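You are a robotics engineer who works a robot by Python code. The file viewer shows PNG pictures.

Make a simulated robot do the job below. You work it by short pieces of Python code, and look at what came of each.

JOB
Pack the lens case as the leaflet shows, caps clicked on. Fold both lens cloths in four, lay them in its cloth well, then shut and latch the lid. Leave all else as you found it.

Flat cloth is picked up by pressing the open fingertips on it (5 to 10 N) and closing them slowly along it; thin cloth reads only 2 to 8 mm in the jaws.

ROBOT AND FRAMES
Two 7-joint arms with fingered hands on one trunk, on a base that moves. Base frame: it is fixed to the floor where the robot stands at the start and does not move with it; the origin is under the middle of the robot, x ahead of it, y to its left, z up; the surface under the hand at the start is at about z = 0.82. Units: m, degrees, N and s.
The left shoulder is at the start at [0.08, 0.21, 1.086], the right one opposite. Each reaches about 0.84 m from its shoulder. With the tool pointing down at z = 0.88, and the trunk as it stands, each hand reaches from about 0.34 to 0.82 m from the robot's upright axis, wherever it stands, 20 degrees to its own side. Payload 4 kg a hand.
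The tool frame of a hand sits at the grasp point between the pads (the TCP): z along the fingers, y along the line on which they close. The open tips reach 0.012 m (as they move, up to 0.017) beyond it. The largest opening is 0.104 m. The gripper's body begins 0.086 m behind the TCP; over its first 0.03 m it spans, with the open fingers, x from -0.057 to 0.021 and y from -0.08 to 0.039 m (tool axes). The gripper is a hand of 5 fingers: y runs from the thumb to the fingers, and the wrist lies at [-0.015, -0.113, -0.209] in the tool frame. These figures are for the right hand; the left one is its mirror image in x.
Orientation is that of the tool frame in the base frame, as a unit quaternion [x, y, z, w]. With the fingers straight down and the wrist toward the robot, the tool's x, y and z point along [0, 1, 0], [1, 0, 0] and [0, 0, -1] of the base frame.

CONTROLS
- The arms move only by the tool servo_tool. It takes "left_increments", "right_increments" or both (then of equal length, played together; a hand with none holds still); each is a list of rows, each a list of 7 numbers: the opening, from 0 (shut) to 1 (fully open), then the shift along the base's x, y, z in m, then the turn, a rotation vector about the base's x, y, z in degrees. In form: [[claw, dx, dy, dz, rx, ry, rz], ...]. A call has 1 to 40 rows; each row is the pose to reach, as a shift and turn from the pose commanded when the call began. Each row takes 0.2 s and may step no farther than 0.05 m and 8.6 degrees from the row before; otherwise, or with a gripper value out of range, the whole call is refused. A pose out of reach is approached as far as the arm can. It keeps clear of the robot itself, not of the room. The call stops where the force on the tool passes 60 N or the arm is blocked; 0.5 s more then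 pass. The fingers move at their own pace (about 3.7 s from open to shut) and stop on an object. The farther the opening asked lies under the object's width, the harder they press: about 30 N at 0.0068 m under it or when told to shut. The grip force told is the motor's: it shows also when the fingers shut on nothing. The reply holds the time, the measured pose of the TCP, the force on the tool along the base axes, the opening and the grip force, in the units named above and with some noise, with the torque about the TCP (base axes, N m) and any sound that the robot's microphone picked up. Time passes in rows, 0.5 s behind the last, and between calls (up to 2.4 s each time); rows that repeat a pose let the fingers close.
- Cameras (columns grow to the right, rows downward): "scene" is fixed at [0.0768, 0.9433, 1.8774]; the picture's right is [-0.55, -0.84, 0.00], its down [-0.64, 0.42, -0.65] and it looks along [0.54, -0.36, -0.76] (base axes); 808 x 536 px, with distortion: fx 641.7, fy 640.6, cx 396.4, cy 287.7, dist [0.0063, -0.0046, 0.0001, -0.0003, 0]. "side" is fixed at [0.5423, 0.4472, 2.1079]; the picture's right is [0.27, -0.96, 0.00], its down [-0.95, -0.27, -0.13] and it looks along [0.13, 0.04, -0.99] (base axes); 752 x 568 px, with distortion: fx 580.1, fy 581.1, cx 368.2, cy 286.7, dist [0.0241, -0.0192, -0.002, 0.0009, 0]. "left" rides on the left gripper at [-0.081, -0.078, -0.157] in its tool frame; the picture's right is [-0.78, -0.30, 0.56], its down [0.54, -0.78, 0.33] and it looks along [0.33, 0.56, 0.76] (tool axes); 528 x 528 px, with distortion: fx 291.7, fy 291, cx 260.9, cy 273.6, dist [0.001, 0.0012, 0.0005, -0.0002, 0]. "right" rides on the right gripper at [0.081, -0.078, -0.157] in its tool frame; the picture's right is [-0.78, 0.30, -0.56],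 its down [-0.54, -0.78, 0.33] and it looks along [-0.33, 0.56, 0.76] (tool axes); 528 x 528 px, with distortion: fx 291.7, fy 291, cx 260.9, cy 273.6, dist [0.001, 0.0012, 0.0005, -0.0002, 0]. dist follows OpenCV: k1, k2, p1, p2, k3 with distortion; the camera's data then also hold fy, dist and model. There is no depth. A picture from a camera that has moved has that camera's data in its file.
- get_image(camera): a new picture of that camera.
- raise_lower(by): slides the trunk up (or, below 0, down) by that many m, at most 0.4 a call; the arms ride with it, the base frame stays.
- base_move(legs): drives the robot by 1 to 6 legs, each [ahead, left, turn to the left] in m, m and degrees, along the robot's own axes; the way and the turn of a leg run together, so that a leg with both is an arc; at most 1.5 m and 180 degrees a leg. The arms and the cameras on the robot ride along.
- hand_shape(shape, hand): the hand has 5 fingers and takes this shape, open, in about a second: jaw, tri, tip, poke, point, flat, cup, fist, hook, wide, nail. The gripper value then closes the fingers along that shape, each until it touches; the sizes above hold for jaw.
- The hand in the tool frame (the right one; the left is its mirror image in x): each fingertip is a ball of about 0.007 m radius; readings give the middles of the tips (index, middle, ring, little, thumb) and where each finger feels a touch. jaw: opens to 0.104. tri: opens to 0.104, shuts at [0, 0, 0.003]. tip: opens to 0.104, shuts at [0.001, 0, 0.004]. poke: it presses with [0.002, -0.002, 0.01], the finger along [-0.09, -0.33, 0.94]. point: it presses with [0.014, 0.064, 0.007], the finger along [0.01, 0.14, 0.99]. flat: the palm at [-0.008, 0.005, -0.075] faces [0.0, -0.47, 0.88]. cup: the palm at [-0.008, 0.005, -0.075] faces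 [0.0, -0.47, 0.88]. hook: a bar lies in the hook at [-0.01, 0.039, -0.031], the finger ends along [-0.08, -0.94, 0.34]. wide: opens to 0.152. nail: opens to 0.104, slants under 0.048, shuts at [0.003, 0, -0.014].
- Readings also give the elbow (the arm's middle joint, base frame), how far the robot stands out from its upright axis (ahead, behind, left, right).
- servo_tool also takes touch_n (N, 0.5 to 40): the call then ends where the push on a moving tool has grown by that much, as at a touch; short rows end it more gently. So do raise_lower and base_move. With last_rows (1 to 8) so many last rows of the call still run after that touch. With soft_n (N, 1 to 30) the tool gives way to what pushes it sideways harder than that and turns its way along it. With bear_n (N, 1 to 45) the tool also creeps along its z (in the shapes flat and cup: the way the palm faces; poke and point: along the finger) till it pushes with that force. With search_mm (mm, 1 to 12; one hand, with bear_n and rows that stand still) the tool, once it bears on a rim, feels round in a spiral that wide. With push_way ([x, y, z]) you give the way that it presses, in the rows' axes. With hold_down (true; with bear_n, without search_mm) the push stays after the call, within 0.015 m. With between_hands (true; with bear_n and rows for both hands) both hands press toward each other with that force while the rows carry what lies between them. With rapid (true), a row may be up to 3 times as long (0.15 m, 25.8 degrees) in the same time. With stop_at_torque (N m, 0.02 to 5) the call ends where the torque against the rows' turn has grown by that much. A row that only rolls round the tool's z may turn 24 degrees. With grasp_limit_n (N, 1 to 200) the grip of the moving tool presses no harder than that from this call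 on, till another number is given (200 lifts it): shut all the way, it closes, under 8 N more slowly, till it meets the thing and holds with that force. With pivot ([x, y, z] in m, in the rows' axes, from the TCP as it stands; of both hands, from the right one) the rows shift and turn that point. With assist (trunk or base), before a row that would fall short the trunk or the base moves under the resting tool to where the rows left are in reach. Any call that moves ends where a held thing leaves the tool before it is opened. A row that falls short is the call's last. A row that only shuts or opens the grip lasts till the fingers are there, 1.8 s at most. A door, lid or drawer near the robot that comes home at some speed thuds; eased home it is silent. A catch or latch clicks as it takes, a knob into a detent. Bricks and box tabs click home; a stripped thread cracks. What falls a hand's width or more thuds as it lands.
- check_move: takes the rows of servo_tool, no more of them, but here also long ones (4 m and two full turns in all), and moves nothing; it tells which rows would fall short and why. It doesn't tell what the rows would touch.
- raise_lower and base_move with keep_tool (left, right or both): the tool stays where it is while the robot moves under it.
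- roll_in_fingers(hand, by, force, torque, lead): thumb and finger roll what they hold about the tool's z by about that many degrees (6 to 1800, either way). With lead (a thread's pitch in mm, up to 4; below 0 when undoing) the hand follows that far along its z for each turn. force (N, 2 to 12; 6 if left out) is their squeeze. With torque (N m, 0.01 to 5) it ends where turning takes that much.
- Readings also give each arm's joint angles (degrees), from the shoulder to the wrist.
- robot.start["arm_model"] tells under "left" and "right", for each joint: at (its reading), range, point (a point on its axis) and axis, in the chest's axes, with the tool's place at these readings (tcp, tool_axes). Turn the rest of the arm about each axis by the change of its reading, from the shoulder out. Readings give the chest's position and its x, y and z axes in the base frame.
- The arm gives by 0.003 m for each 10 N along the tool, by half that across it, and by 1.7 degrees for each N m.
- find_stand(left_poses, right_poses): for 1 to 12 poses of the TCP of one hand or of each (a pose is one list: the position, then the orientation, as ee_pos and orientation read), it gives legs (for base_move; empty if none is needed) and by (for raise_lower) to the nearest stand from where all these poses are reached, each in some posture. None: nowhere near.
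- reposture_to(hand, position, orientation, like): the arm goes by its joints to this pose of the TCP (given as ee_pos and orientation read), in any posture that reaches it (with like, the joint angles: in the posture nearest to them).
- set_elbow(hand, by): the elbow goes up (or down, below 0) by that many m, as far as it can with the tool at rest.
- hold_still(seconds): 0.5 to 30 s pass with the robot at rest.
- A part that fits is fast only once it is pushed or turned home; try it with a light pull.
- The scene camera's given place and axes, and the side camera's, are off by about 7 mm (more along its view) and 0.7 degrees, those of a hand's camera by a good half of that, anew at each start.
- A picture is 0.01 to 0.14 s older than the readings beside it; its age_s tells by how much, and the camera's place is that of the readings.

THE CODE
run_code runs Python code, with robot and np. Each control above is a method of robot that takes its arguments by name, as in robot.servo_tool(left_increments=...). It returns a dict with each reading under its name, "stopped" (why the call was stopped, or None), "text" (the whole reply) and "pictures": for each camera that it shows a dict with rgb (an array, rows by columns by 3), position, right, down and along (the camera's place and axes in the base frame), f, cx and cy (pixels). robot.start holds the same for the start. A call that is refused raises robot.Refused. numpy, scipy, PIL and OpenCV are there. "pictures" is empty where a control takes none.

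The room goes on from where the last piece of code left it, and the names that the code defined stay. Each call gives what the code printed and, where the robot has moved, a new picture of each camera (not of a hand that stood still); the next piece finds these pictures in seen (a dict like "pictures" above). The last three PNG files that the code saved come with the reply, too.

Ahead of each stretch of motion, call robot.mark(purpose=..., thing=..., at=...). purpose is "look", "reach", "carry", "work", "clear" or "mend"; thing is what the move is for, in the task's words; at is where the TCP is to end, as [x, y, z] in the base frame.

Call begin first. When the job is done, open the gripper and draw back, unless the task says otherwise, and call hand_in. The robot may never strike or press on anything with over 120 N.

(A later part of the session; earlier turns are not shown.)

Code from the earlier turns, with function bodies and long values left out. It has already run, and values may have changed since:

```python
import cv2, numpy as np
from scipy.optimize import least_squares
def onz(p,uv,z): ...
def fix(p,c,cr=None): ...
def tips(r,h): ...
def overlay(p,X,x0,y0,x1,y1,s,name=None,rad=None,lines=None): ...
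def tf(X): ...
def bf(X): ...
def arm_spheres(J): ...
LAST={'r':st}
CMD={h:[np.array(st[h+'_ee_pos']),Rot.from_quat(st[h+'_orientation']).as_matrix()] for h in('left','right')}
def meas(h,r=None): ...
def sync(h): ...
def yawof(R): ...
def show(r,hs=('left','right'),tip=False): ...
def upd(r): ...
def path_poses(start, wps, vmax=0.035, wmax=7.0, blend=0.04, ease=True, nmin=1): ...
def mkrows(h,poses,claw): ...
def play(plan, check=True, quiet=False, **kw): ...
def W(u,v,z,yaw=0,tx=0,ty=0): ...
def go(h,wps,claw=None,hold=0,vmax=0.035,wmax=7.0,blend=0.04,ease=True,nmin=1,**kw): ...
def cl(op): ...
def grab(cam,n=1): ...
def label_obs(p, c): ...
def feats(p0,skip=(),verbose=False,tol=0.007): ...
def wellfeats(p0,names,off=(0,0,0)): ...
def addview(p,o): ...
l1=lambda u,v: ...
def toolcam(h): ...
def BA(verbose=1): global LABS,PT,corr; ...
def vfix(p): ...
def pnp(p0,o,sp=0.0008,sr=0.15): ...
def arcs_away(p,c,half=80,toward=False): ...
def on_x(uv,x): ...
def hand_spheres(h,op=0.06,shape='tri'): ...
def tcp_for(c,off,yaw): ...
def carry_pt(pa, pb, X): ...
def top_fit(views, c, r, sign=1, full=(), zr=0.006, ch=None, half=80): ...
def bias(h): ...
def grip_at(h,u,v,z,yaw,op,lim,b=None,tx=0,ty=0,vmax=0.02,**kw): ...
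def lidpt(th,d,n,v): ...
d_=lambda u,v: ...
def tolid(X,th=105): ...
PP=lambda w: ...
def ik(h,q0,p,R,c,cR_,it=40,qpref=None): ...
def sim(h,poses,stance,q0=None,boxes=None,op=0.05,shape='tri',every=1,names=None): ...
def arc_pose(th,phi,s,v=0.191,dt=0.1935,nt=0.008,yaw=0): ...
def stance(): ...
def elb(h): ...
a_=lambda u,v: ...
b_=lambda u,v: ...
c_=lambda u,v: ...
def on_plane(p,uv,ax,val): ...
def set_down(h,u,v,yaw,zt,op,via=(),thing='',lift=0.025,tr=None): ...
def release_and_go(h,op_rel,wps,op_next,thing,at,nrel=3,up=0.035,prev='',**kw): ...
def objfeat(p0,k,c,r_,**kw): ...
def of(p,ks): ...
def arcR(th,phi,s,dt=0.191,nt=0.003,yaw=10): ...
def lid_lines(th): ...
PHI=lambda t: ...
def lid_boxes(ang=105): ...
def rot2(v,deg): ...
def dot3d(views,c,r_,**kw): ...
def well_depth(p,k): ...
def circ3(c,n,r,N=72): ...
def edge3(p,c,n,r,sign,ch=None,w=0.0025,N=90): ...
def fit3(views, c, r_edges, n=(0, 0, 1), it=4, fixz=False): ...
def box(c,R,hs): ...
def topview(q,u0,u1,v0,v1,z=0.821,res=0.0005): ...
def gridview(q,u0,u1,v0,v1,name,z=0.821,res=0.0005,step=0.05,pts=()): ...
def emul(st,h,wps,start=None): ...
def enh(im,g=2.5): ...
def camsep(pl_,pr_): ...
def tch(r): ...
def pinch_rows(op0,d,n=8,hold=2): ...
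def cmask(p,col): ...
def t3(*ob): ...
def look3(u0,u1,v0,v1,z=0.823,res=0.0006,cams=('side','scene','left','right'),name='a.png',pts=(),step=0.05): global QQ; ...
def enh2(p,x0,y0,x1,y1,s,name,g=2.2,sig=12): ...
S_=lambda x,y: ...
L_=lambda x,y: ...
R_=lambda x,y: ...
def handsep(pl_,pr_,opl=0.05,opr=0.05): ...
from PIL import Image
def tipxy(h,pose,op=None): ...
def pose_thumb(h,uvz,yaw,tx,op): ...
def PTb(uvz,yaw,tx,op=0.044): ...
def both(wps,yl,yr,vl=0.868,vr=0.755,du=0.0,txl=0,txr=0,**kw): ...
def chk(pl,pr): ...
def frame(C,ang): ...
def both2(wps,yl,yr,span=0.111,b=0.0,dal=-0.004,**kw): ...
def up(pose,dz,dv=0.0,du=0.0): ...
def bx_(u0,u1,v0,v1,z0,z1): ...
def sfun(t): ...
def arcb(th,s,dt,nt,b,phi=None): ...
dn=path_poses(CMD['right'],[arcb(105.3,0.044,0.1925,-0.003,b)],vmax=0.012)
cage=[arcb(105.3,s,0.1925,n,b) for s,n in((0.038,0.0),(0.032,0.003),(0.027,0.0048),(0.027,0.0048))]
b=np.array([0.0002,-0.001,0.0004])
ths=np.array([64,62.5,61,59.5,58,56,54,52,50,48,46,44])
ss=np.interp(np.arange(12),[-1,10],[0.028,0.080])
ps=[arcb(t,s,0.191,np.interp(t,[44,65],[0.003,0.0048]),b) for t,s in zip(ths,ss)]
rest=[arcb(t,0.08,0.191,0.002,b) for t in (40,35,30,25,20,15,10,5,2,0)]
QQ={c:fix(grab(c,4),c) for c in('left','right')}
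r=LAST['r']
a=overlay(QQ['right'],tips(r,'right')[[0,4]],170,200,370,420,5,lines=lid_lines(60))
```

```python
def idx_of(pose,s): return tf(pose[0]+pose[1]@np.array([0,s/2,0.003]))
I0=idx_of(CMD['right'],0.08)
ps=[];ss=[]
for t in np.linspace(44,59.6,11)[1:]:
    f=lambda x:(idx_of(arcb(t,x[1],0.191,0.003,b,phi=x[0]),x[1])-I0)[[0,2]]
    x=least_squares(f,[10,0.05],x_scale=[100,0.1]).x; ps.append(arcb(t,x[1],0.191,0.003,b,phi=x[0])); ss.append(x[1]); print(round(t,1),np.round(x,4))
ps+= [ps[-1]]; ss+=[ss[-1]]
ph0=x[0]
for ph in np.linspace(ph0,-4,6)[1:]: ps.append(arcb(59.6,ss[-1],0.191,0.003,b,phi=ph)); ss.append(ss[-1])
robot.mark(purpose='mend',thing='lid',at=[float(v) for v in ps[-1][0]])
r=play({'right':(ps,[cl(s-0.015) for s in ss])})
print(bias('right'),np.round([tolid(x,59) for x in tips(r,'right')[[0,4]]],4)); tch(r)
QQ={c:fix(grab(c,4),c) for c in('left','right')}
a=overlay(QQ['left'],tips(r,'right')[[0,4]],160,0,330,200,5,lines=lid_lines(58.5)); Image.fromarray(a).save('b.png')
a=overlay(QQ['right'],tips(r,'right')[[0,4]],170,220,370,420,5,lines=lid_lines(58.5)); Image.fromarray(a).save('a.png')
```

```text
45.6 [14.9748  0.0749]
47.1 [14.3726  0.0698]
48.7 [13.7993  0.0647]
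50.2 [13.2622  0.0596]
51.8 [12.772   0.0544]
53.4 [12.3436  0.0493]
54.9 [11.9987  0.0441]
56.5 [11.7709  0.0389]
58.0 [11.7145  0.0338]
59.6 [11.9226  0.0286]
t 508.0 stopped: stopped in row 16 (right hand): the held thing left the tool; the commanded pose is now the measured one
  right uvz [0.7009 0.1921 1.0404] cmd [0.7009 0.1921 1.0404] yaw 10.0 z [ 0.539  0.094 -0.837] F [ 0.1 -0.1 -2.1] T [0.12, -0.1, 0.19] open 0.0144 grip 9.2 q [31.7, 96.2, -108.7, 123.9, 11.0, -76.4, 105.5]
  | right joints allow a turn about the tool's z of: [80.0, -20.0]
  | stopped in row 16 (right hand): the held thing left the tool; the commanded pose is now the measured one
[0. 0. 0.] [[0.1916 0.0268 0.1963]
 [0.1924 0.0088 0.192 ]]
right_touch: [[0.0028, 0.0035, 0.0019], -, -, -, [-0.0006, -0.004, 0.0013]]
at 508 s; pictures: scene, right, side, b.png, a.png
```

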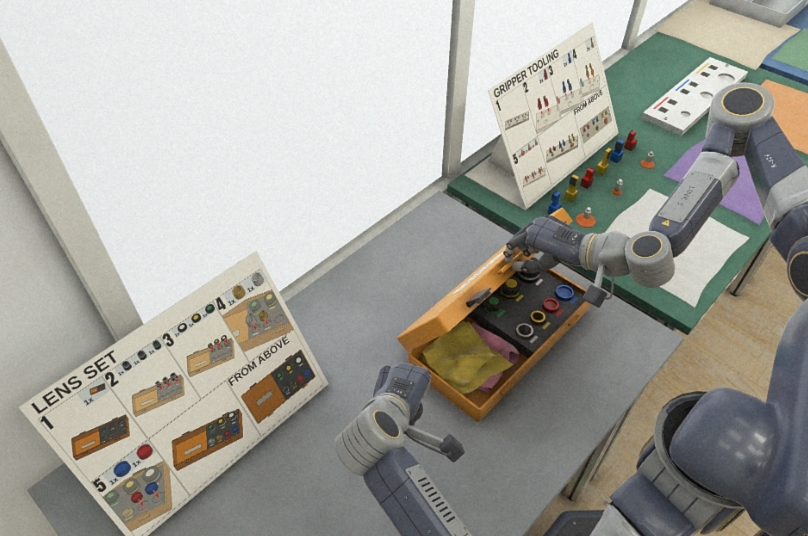

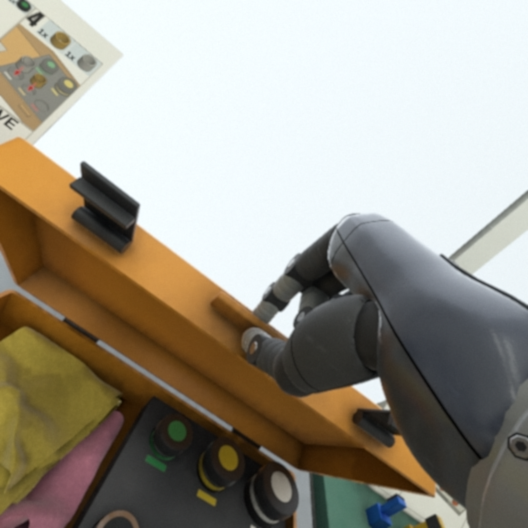

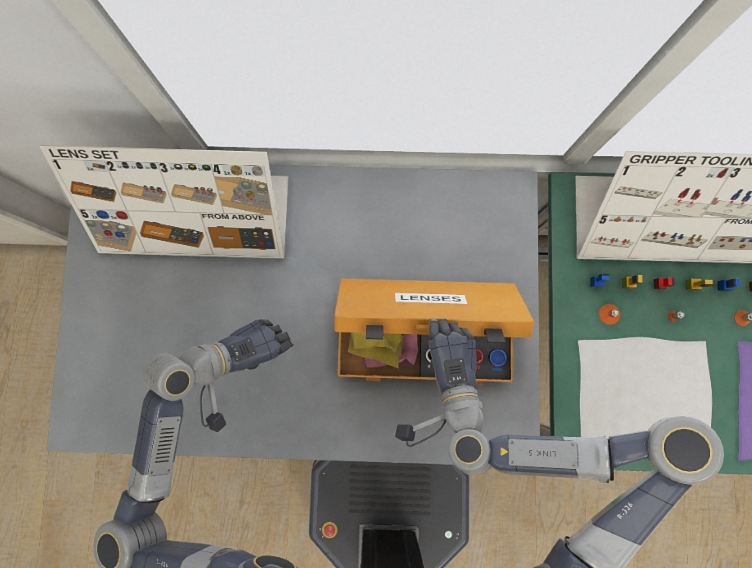

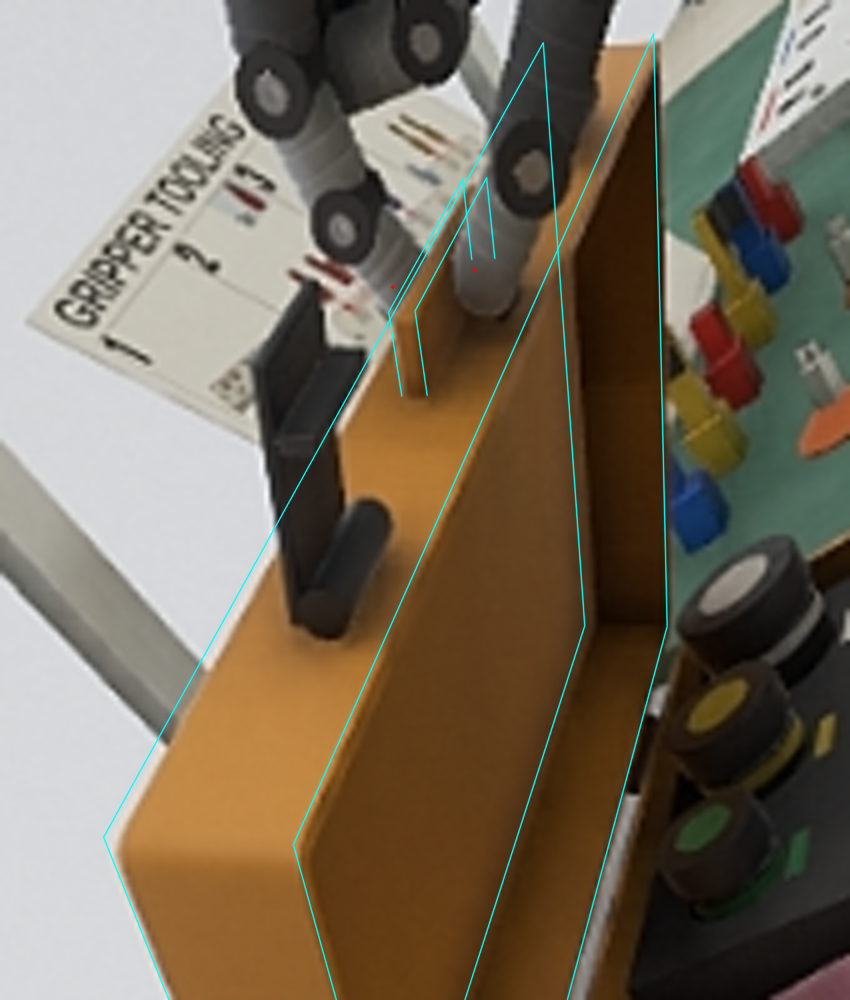

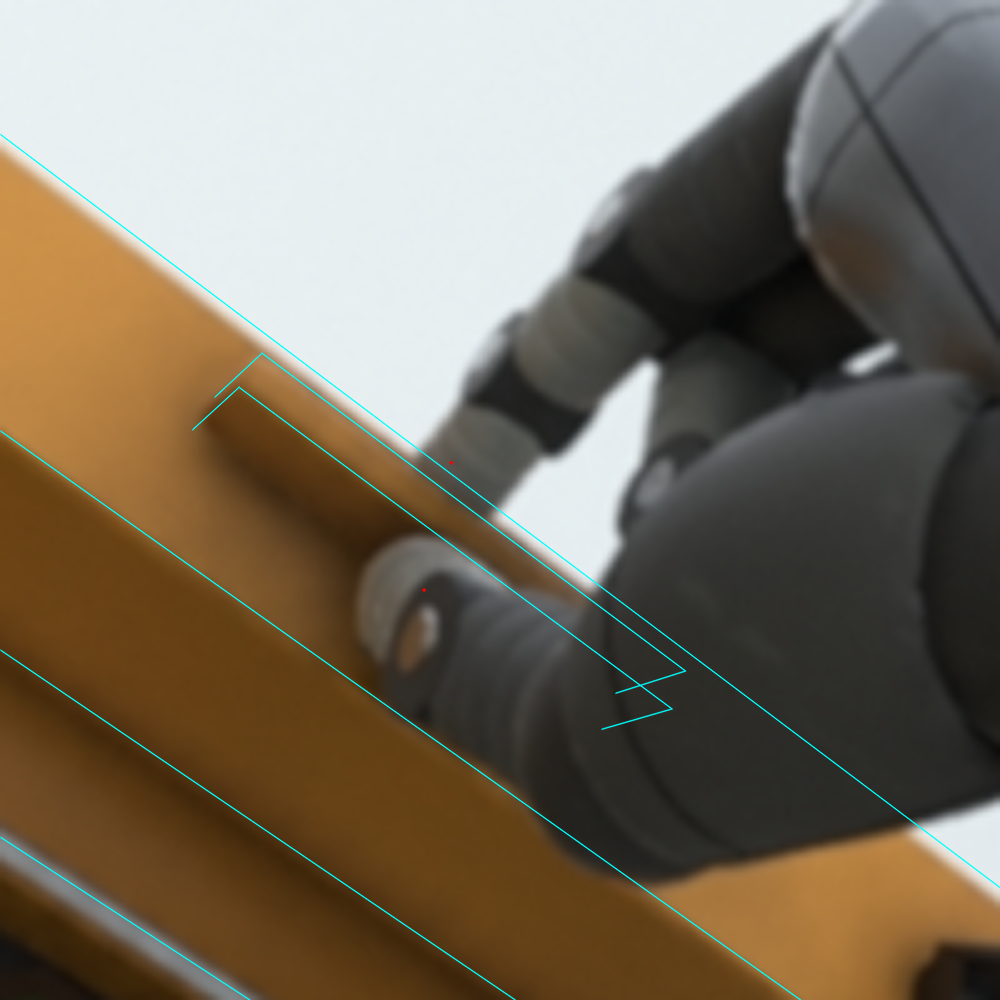

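```python
b=np.zeros(3)
robot.mark(purpose='work',thing='lid',at=[float(x) for x in arcb(0,0.08,0.191,0.0,b)[0]])
seq=[(58.7,0.020,-4),(58.5,0.025,-5),(58,0.030,-5),(57.3,0.035,-5),(56.5,0.040,-5),(55.5,0.045,-4.5),(54.5,0.050,-4),(53.3,0.055,-3),(52,0.060,-1),(50.5,0.065,1.5),(49,0.070,4.5),(47.5,0.075,7.5),(46,0.080,10.5),(44.5,0.080,13),(43.5,0.080,14.5)]
ps=[arcb(t,s,0.1912,0.008,b,phi=ph) for t,s,ph in seq]
r=play({'right':(ps,[cl(s-0.0145+0.003*(i<12)) for i,(t,s,ph) in enumerate(seq)])})
print(bias('right'),np.round([tolid(x,43.5) for x in tips(r,'right')[[0,4]]],4)); tch(r)
QQ={c:fix(grab(c,4),c) for c in('left','right')}
a=overlay(QQ['left'],tips(r,'right')[[0,4]],190,0,360,200,5,lines=lid_lines(43.5)); Image.fromarray(a).save('b.png')
a=overlay(QQ['right'],tips(r,'right')[[0,4]],130,270,330,470,5,lines=lid_lines(43.5)); Image.fromarray(a).save('a.png')
```

```text
t 511.5 stopped: None
  right uvz [0.6827 0.1963 1.0261] cmd [0.6833 0.1966 1.0264] yaw 9.9 z [ 0.522  0.092 -0.848] F [-1.2  1.  -0.8] T [-0.06, 0.08, 0.12] open 0.0699 grip 0.0 q [30.1, 93.2, -110.5, 125.6, 9.3, -80.1, 106.2]
  | right joints allow a turn about the tool's z of: [80.0, -20.0]
[-0.0006 -0.0003 -0.0003] [[0.1714 0.0839 0.2026]
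 [0.1921 0.0044 0.19  ]]
right_touch: [-, -, -, -, [-0.001, -0.0369, -0.0029]]
at 511 s; pictures: scene, right, side, b.png, a.png
```

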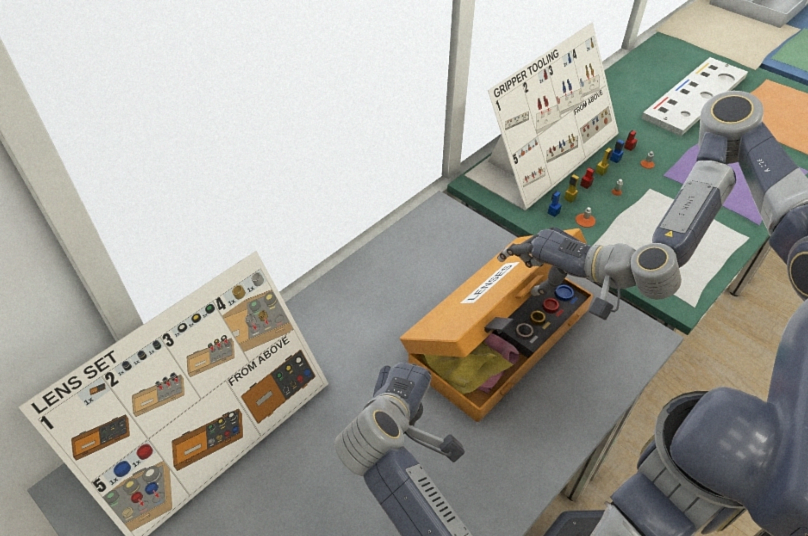

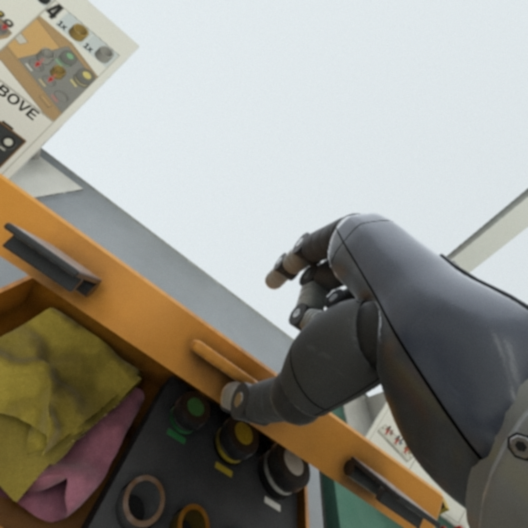

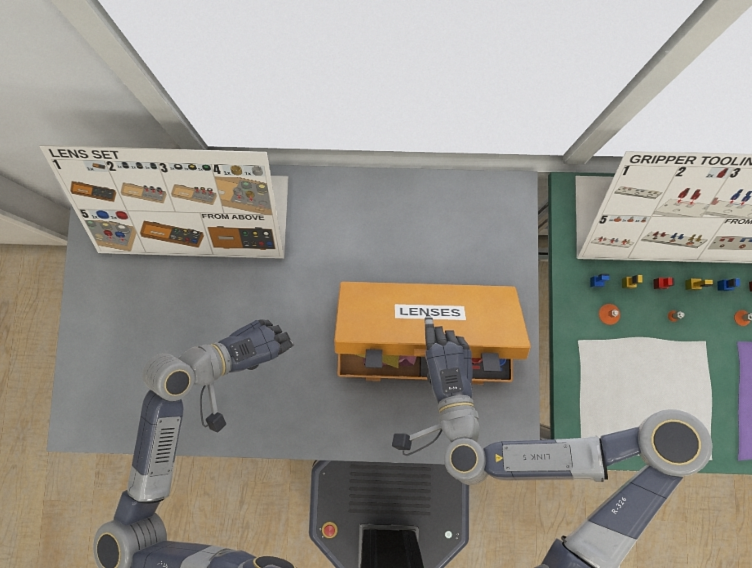

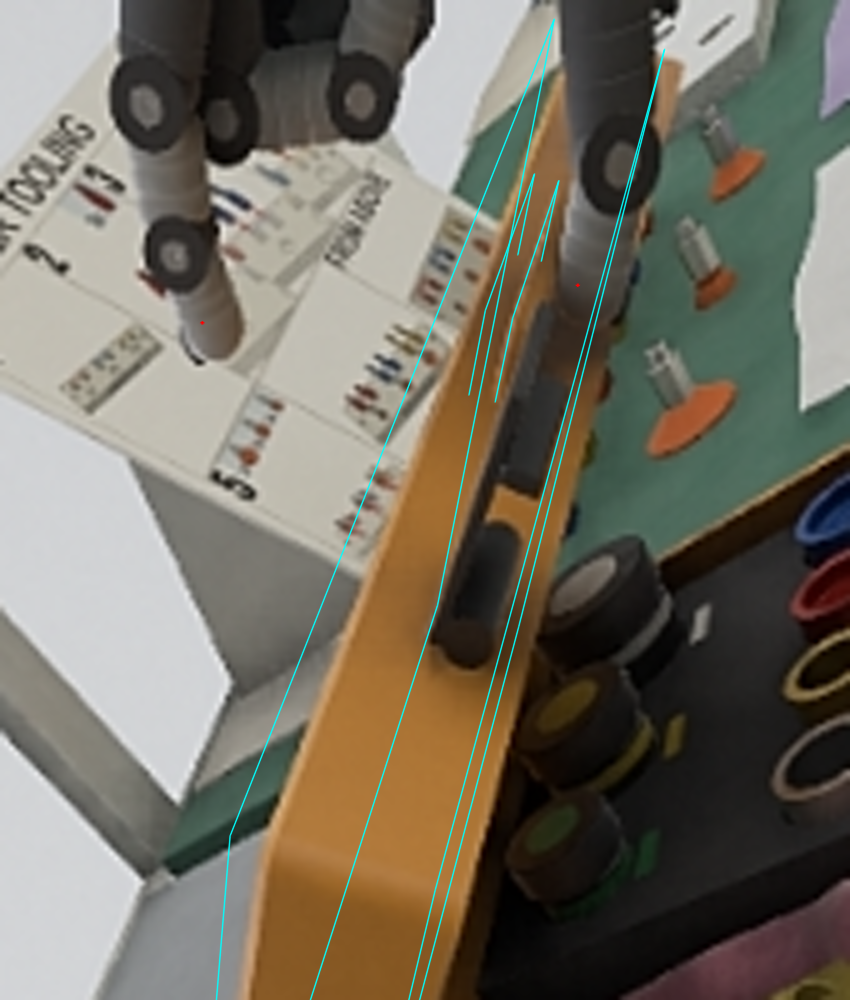

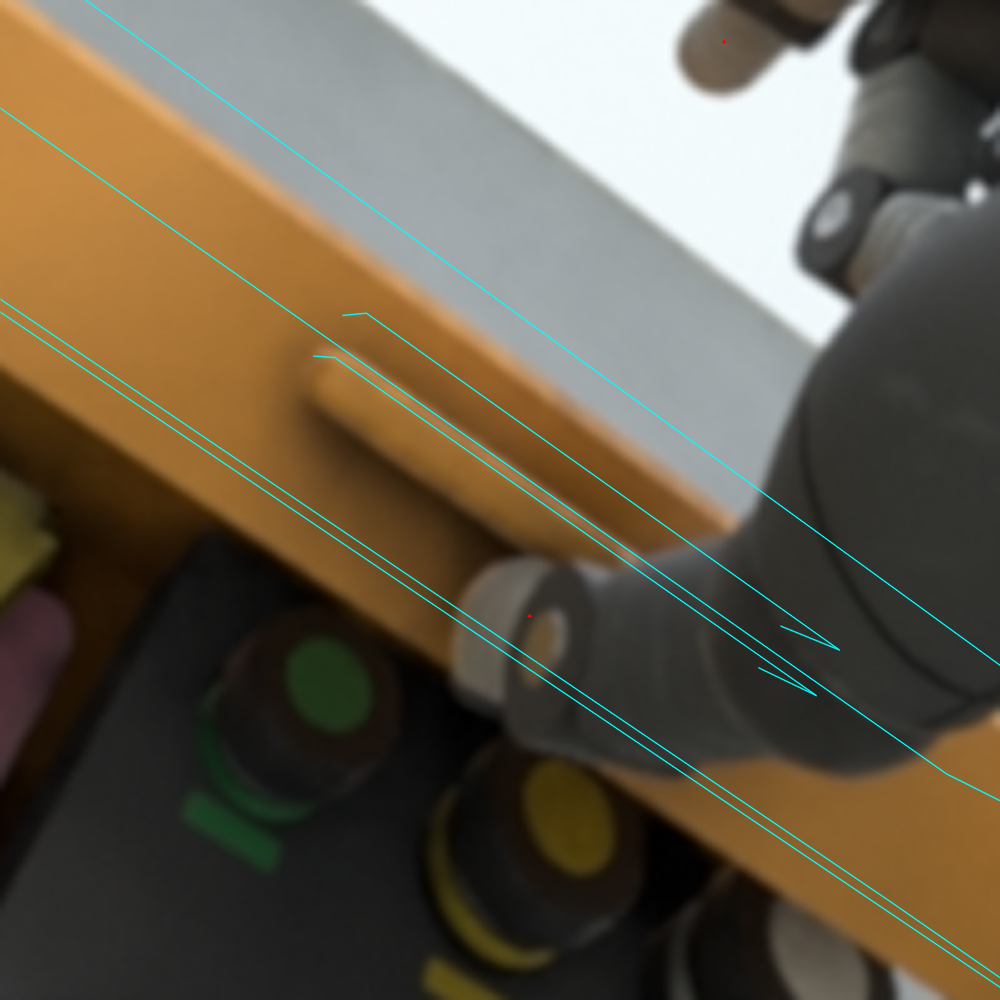

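```python
ths=[42.5,40.5,38,35,32,29,26,23.5,21,19,17.5,17]
ps=[arcb(t,0.08,0.1905,0.008,b) for t in ths]
r=play({'right':(ps,None)})
print(bias('right'),np.round([tolid(x,15) for x in tips(r,'right')[[0,4]]],4)); tch(r)
QQ={c:fix(grab(c,4),c) for c in('left','right')}
a=overlay(QQ['left'],tips(r,'right')[[0,4]],260,40,440,300,4,lines=lid_lines(15)); Image.fromarray(a).save('b.png')
a=overlay(QQ['right'],tips(r,'right')[[0,4]],130,290,330,490,5,lines=lid_lines(15)); Image.fromarray(a).save('a.png')
```

```text
t 514.4 stopped: None
  right uvz [0.6332 0.1959 0.9559] cmd [0.6337 0.1961 0.9558] yaw 9.8 z [ 0.614  0.11  -0.781] F [-0.7 -0.3 -0.8] T [-0.17, 0.1, 0.25] open 0.0695 grip 0.0 q [24.0, 78.4, -131.8, 125.4, -17.8, -96.3, 117.5]
  | right joints allow a turn about the tool's z of: [70.0, -50.0]
[-0.0005 -0.0002  0.0001] [[0.1434 0.0782 0.2018]
 [0.1915 0.0132 0.1926]]
right_touch: [-, -, -, -, [0.0012, -0.0367, -0.0054]]
at 514 s; pictures: scene, right, side, b.png, a.png
```

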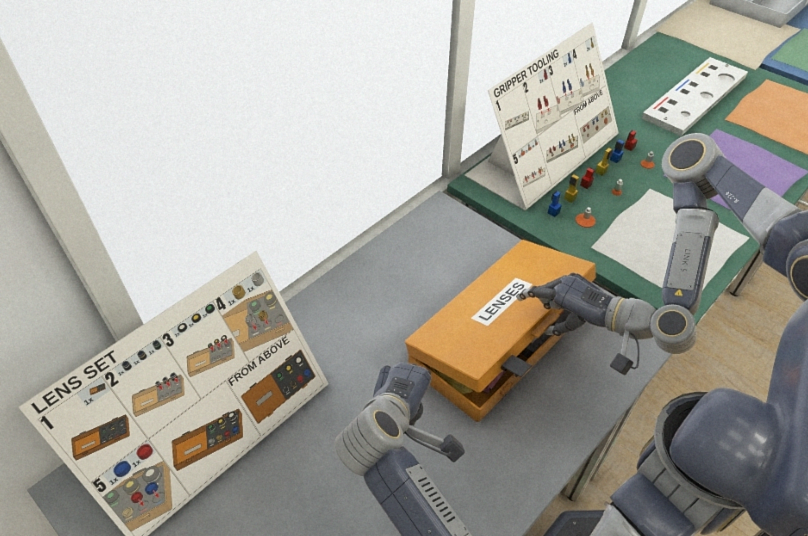

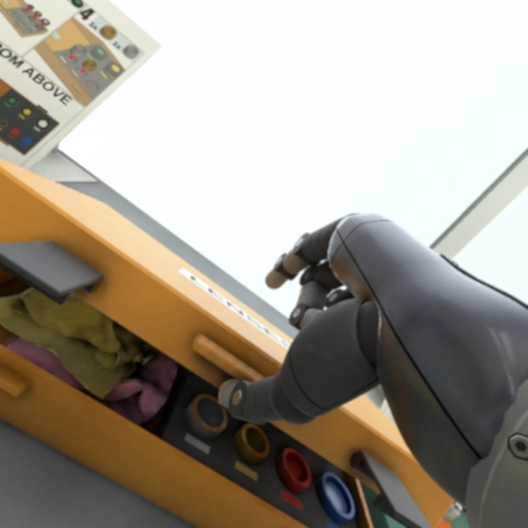

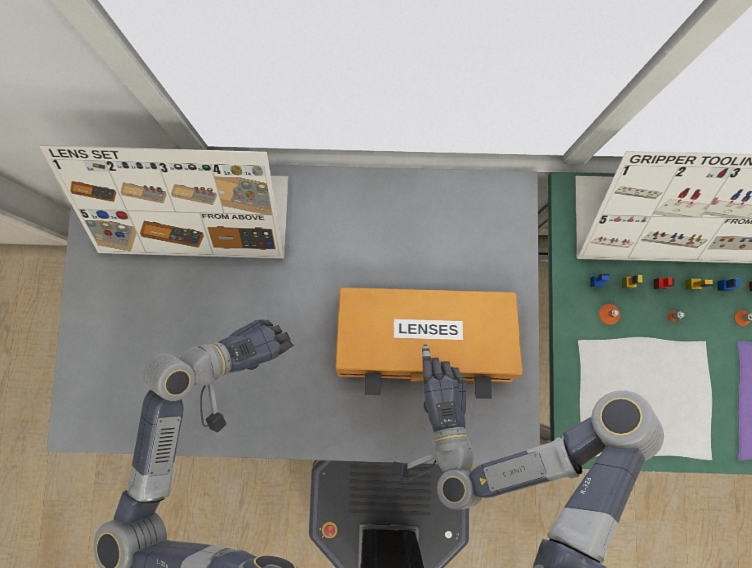

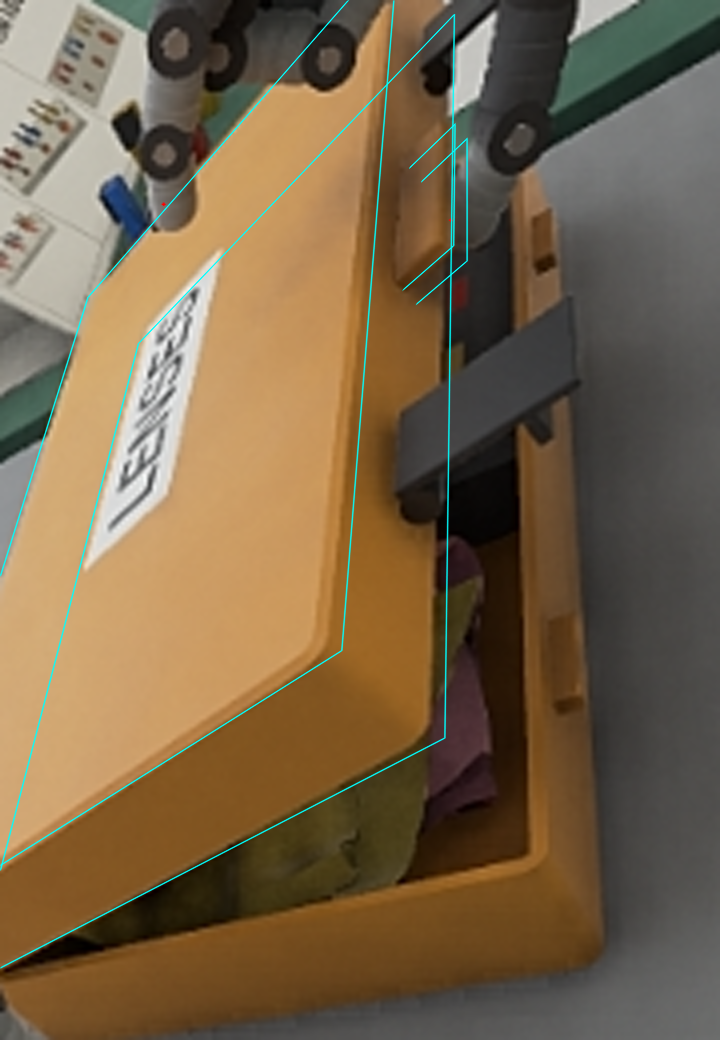

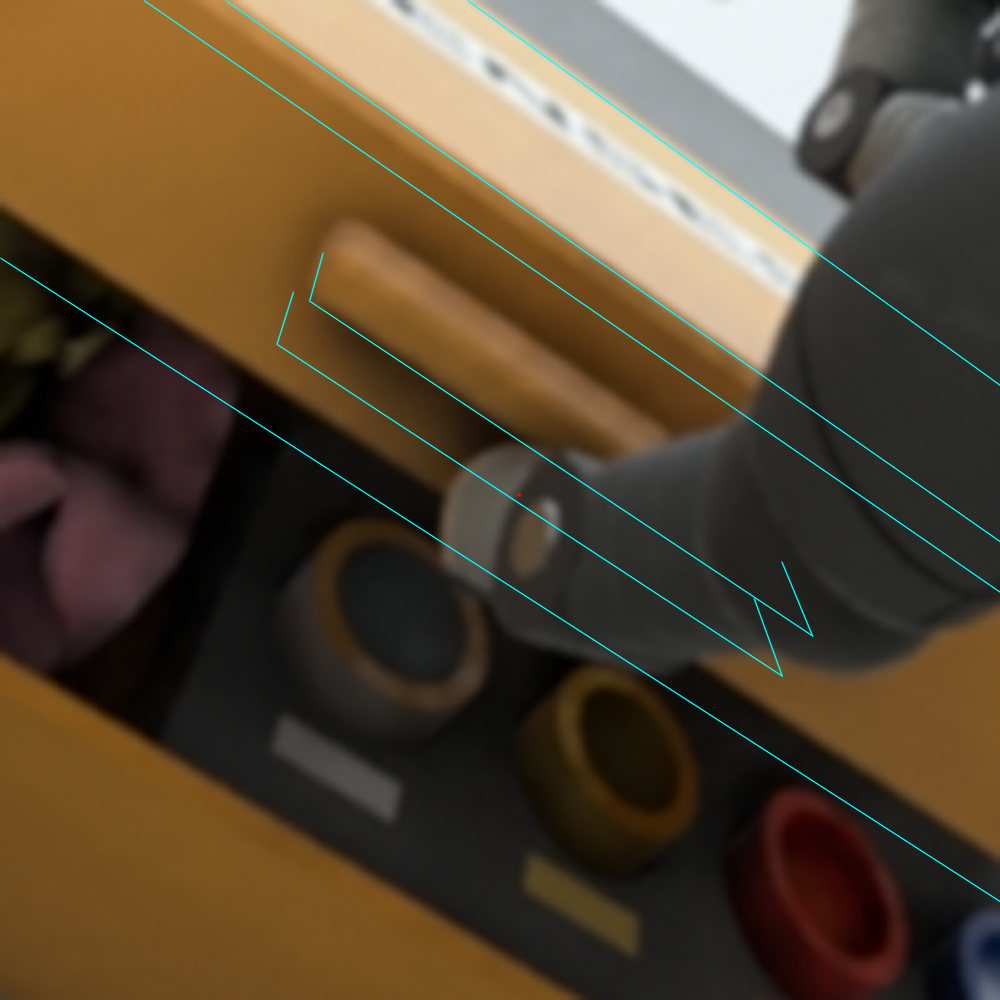

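```python
ths=[16,14.3,12.3,10.3,8.4,6.7,5.2,4,3,2.2,1.5,0.9,0.4,-0.1,-0.6,-1.2,-1.9]
ps=[arcb(t,0.08,0.1908,0.008,b) for t in ths]
r=play({'right':(ps,None)})
print(np.round([tolid(x,0) for x in tips(r,'right')[[0,4]]],4)); tch(r)
QQ={c:fix(grab(c,4),c) for c in('left','right')}
a=overlay(QQ['left'],tips(r,'right')[[0,4]],260,60,440,320,4,lines=lid_lines(0)); Image.fromarray(a).save('b.png')
a=overlay(QQ['right'],tips(r,'right')[[0,4]],0,230,330,490,4,lines=lid_lines(0)); Image.fromarray(a).save('a.png')
```

```text
t 518.2 stopped: None
  right uvz [0.6196 0.1956 0.8968] cmd [0.62   0.1956 0.8968] yaw 10.2 z [ 0.685  0.12  -0.719] F [ 0.3 -0.2  0.2] T [-0.01, 0.2, 0.33] open 0.0646 grip 0.3 q [30.0, 60.9, -140.9, 114.7, -40.2, -96.0, 115.7]
  | right joints allow a turn about the tool's z of: [90.0, -100.0]
[[0.1341 0.0567 0.2013]
 [0.1914 0.0022 0.1936]]
at 518 s; pictures: scene, right, side, b.png, a.png
```

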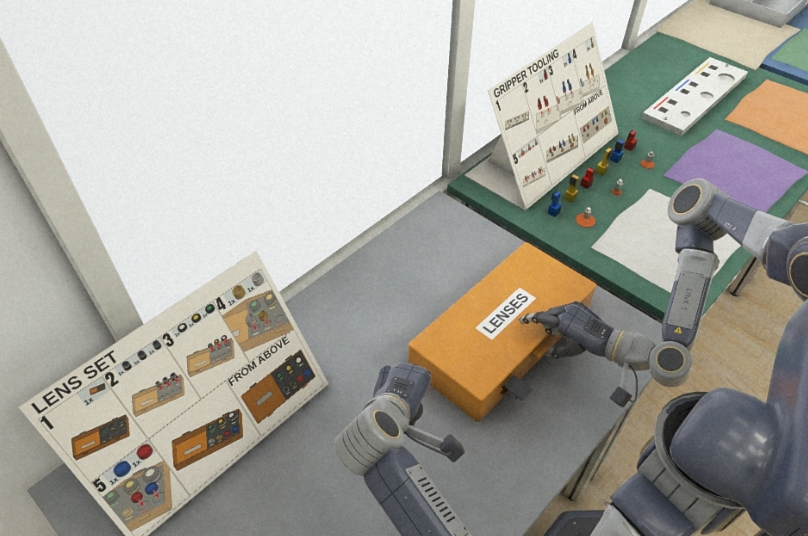

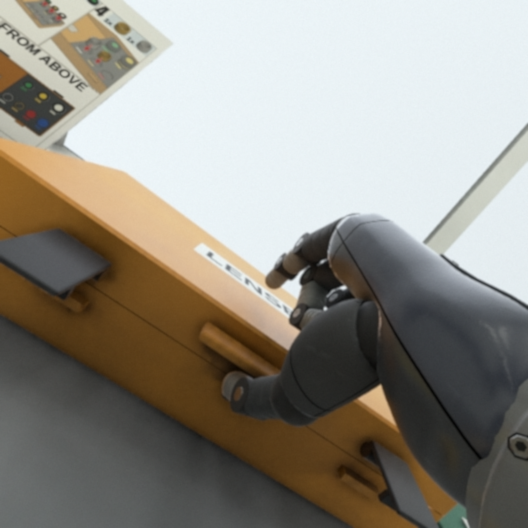

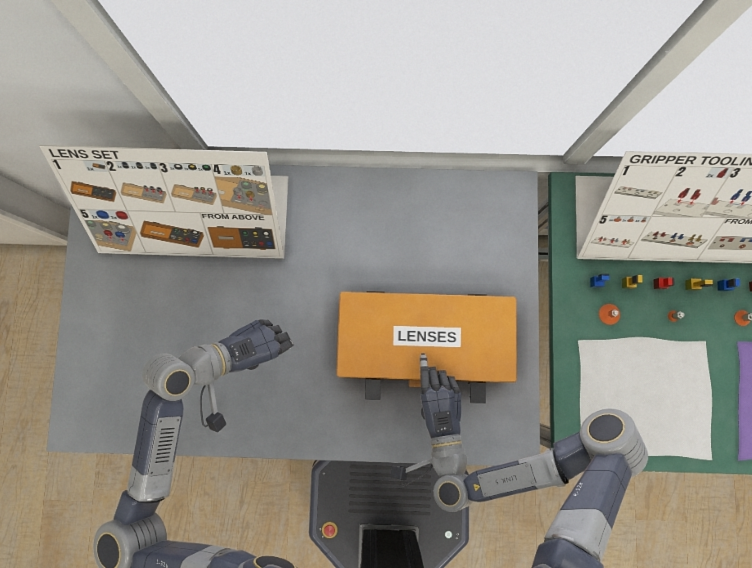

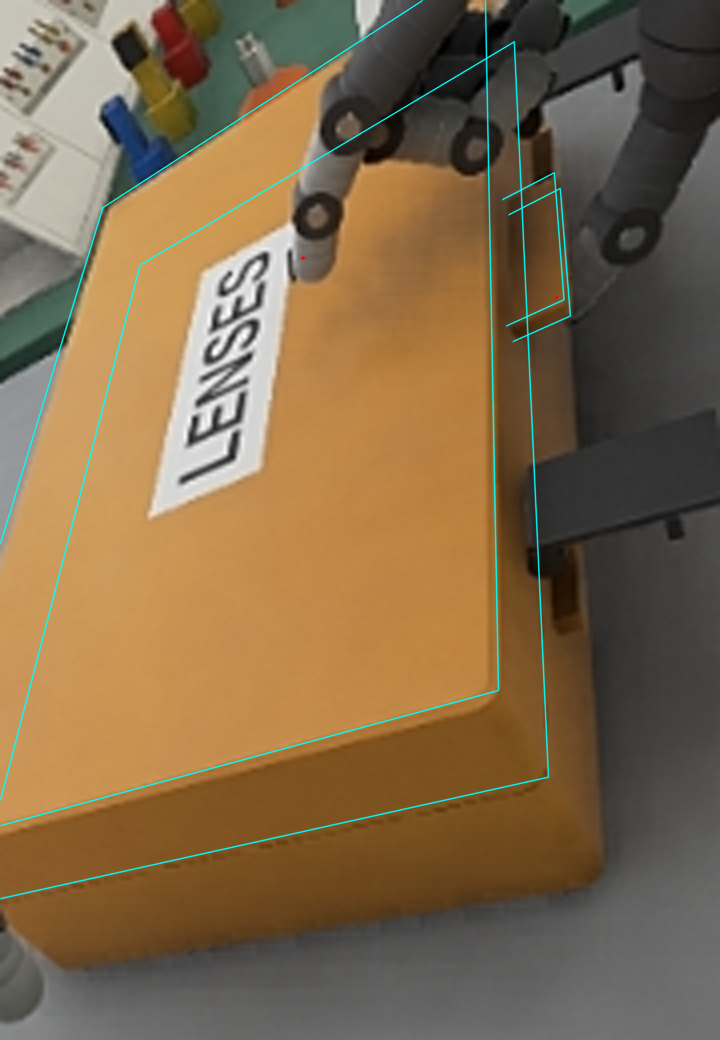

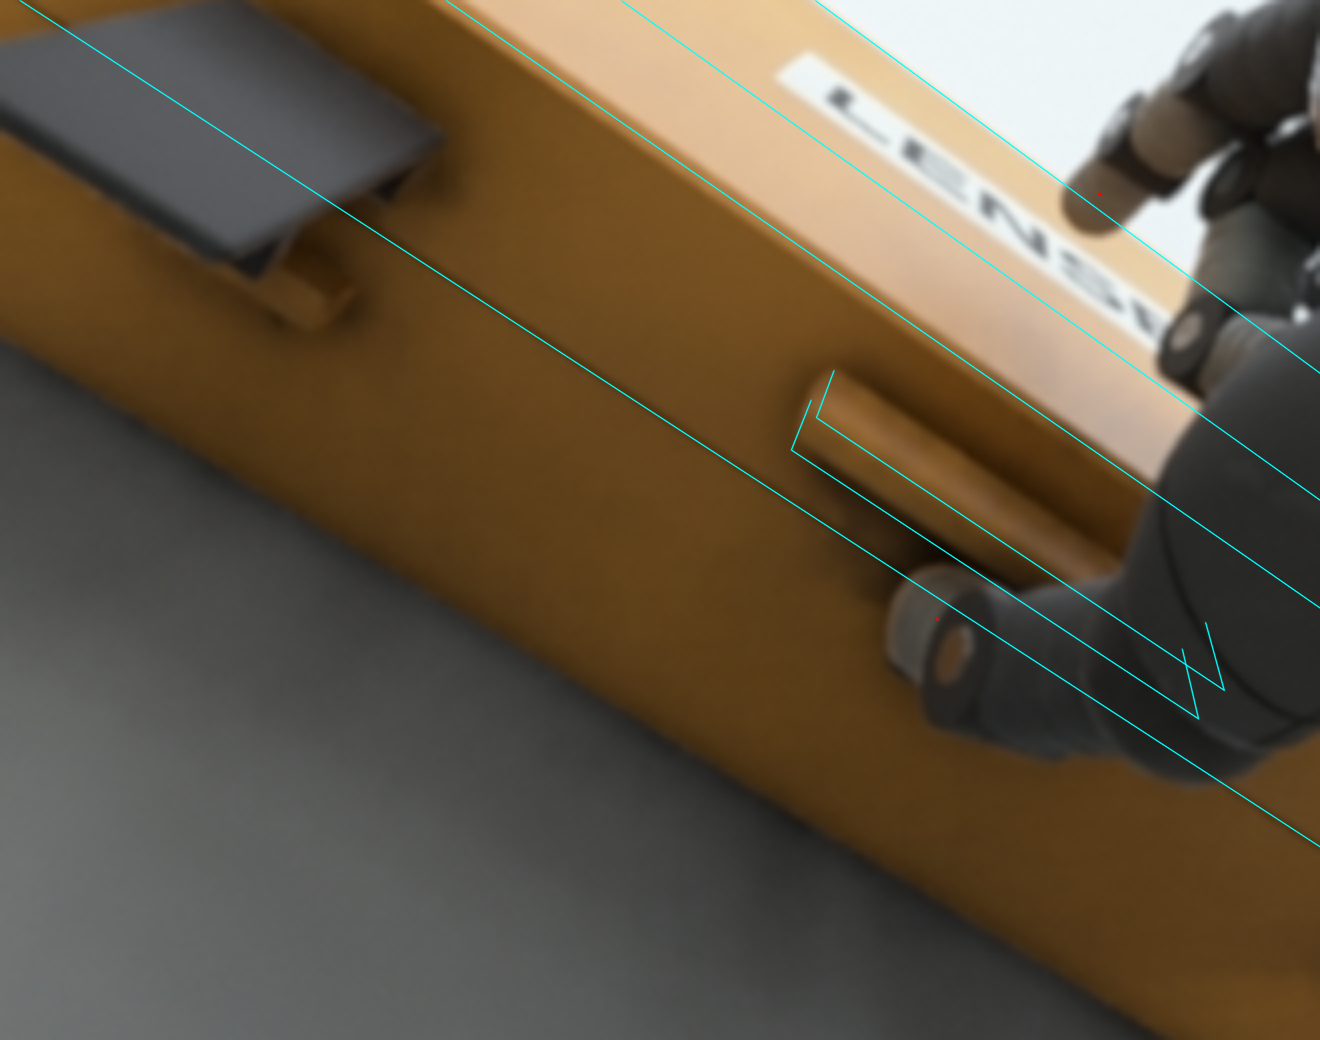

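```python
QQ={c:fix(grab(c,6),c) for c in('left','right','side','scene')}
enh2(QQ['left'],375,140,465,230,11,'a.png',1.8)
enh2(QQ['right'],0,215,130,325,9,'b.png',1.8)
enh2(QQ['right'],325,425,455,528,9,'c.png',1.8)
```

```text
at 518 s; pictures: a.png, b.png, c.png
```

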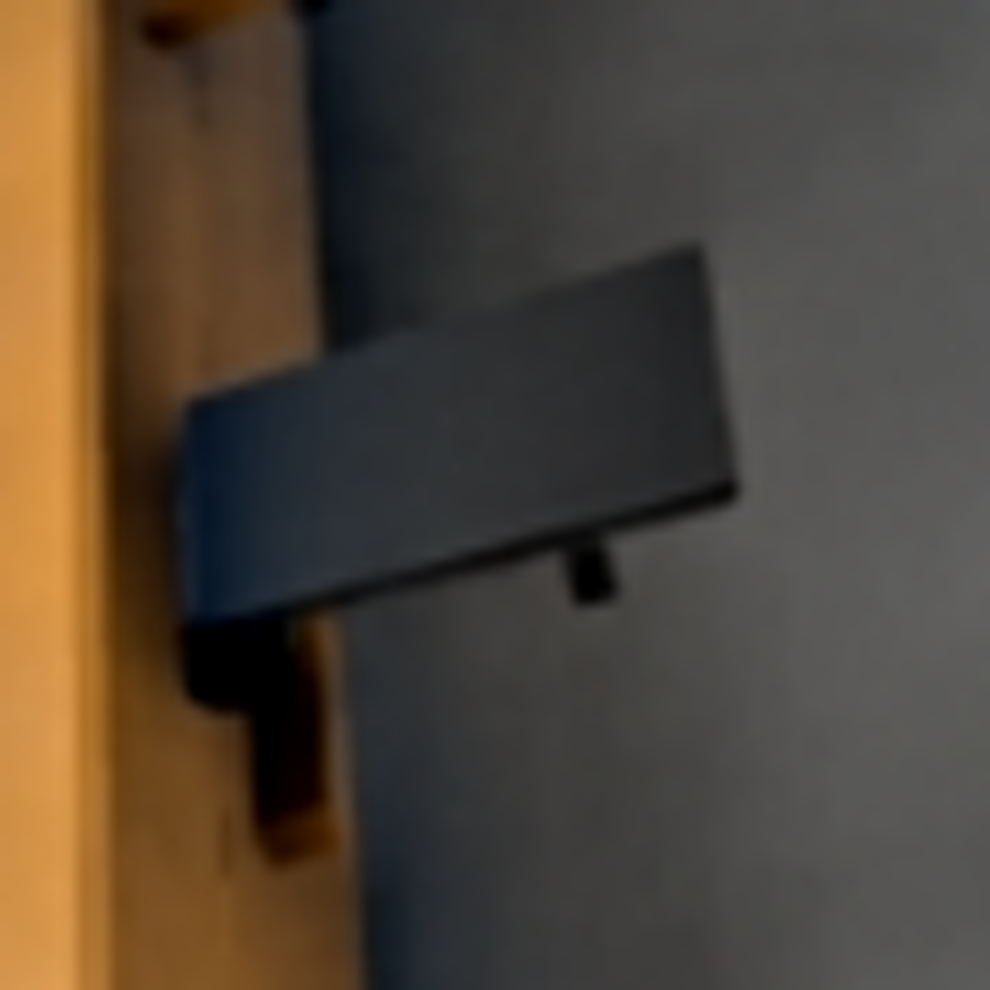

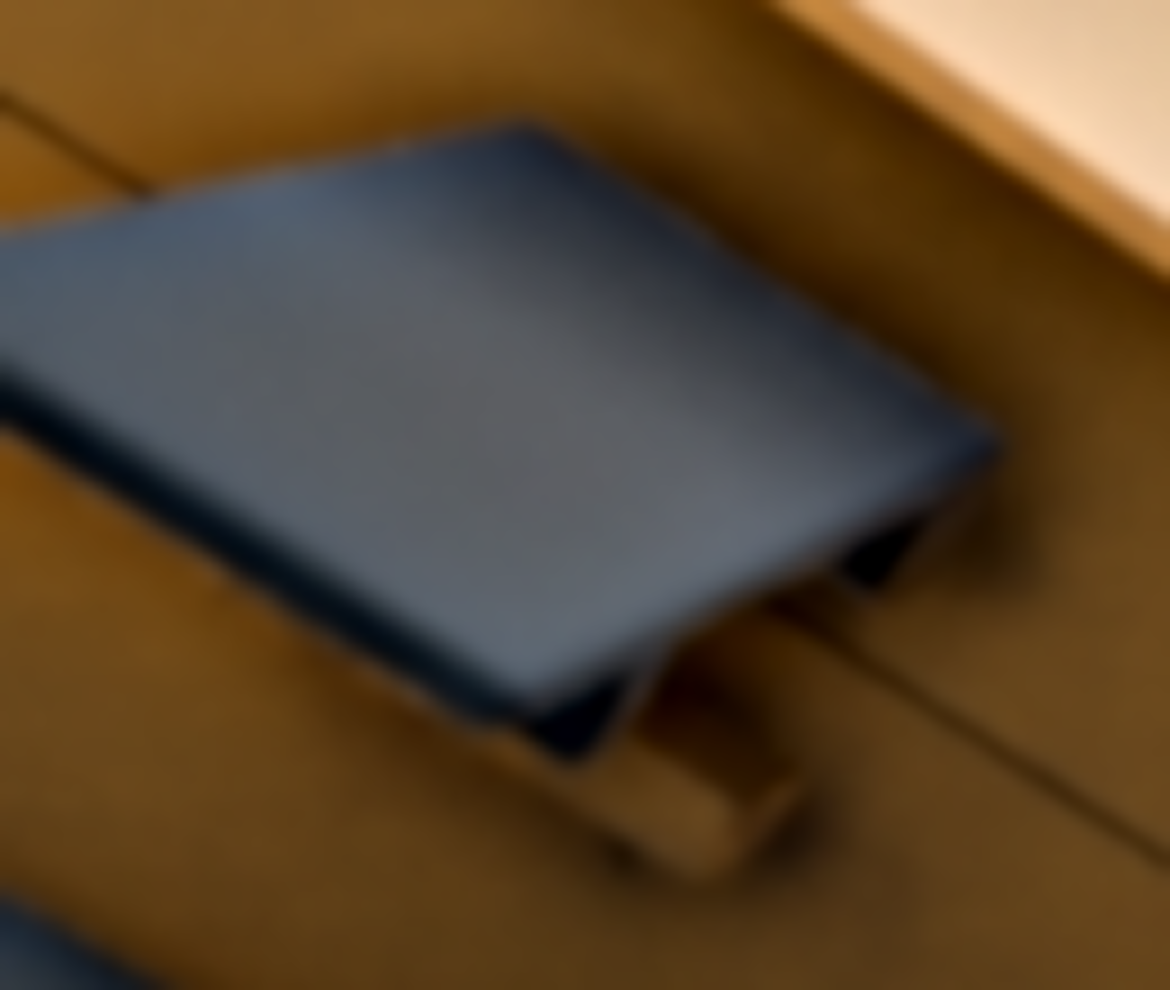

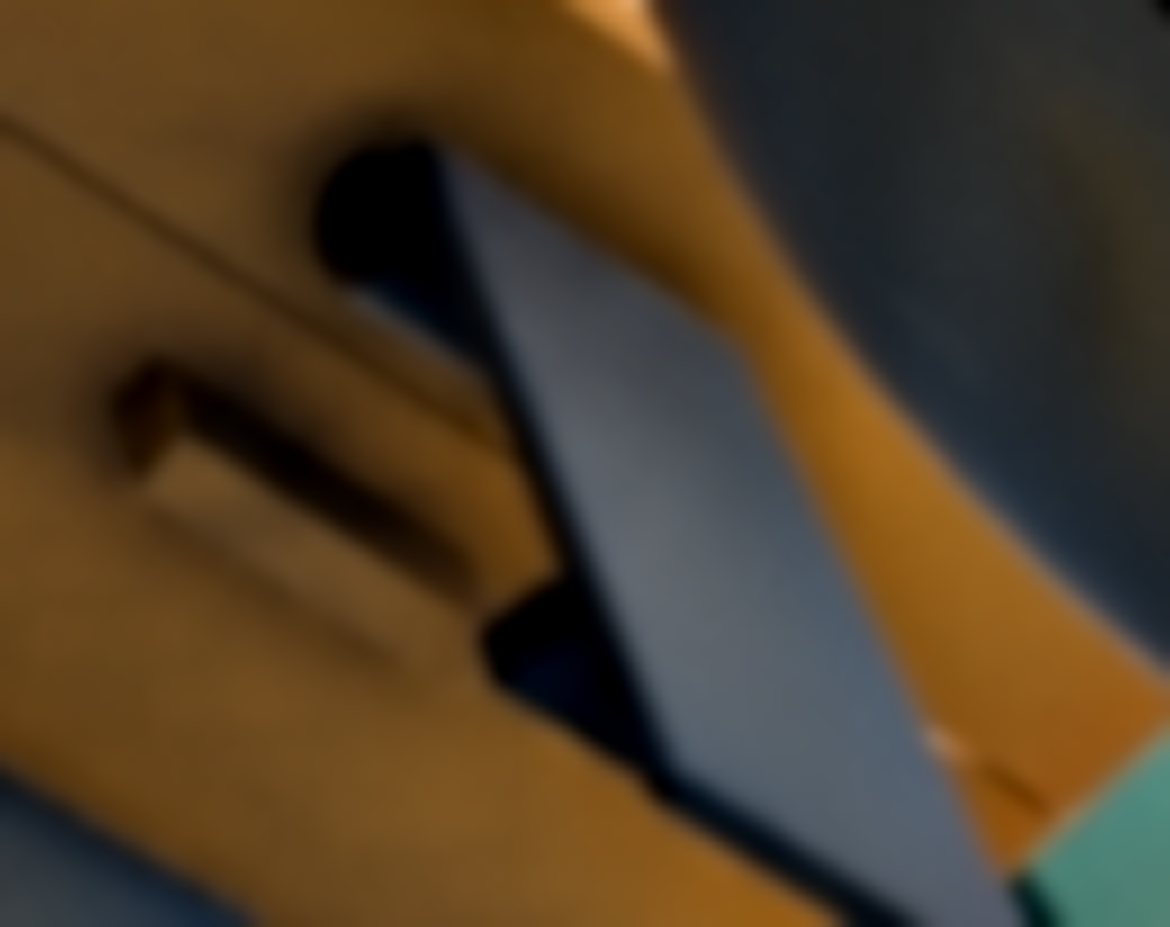

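```python
ql,qr=QQ['left'],QQ['right']
def L_(x,y): return (375+x/11-0.5,140+y/11-0.5)
def R_(x,y): return (0+x/9-0.5,215+y/9-0.5)
def R2_(x,y): return (325+x/9-0.5,425+y/9-0.5)
print('root right'); a=t3((ql,L_(190,402)),(qr,R_(1005,440)))
print('root left'); b_=t3((ql,L_(183,622)),(qr,R_(520,118)))
print('tip right'); c=t3((ql,L_(700,243)),(qr,R_(520,705)))
def onv(q,uv,v):
    o=tf(q['position']); d=tf(onz(q,np.array(uv,float),0.8))-o; return o+d*(v-o[1])/d[1]
vL=b_[1]
for nm,p in dict(root=(183,622),tip=(735,478),tipb=(738,498),hookA=(565,545),hookB=(600,603),barrel=(235,668),catchTopOut=(325,810),catchBotOut=(335,848),catchTopIn=(258,825)).items(): print(nm,np.round(onv(ql,L_(*p),vL),4))
for v in (0.094,0.097):
    print(v,[ (nm,np.round(onv(qr,R2_(*p),v),4).tolist()) for nm,p in dict(root=(435,145),tip=(680,765),barrel=(375,215),hook=(482,640),catch=(185,430)).items()])
```

```text
root right
[0.5993 0.2869 0.8832] [[-0.6, -0.5], [-1.6, 0.6]]
root left
[0.6001 0.318  0.8833] [[-0.0, -0.0], [-0.0, 0.0]]
tip right
[0.5575 0.2864 0.8791] [[-0.8, -0.5], [-2.4, 0.8]]
root [0.6001 0.318  0.8833]
tip [0.5575 0.318  0.8788]
tipb [0.5577 0.318  0.8766]
hookA [0.5704 0.318  0.8777]
hookB [0.5695 0.318  0.87  ]
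barrel [0.5979 0.318  0.8761]
catchTopOut [0.5962 0.318  0.8553]
catchBotOut [0.5969 0.318  0.85  ]
catchTopIn [0.6021 0.318  0.856 ]
0.094 [('root', [0.602, 0.094, 0.8822]), ('tip', [0.5609, 0.094, 0.8781]), ('barrel', [0.6014, 0.094, 0.8754]), ('hook', [0.5739, 0.094, 0.8696]), ('catch', [0.6001, 0.094, 0.8539])]
0.097 [('root', [0.5989, 0.097, 0.8836]), ('tip', [0.5586, 0.097, 0.8796]), ('barrel', [0.5984, 0.097, 0.877]), ('hook', [0.5713, 0.097, 0.8712]), ('catch', [0.5971, 0.097, 0.8559])]
at 518 s; pictures: none, as the robot has not moved
```

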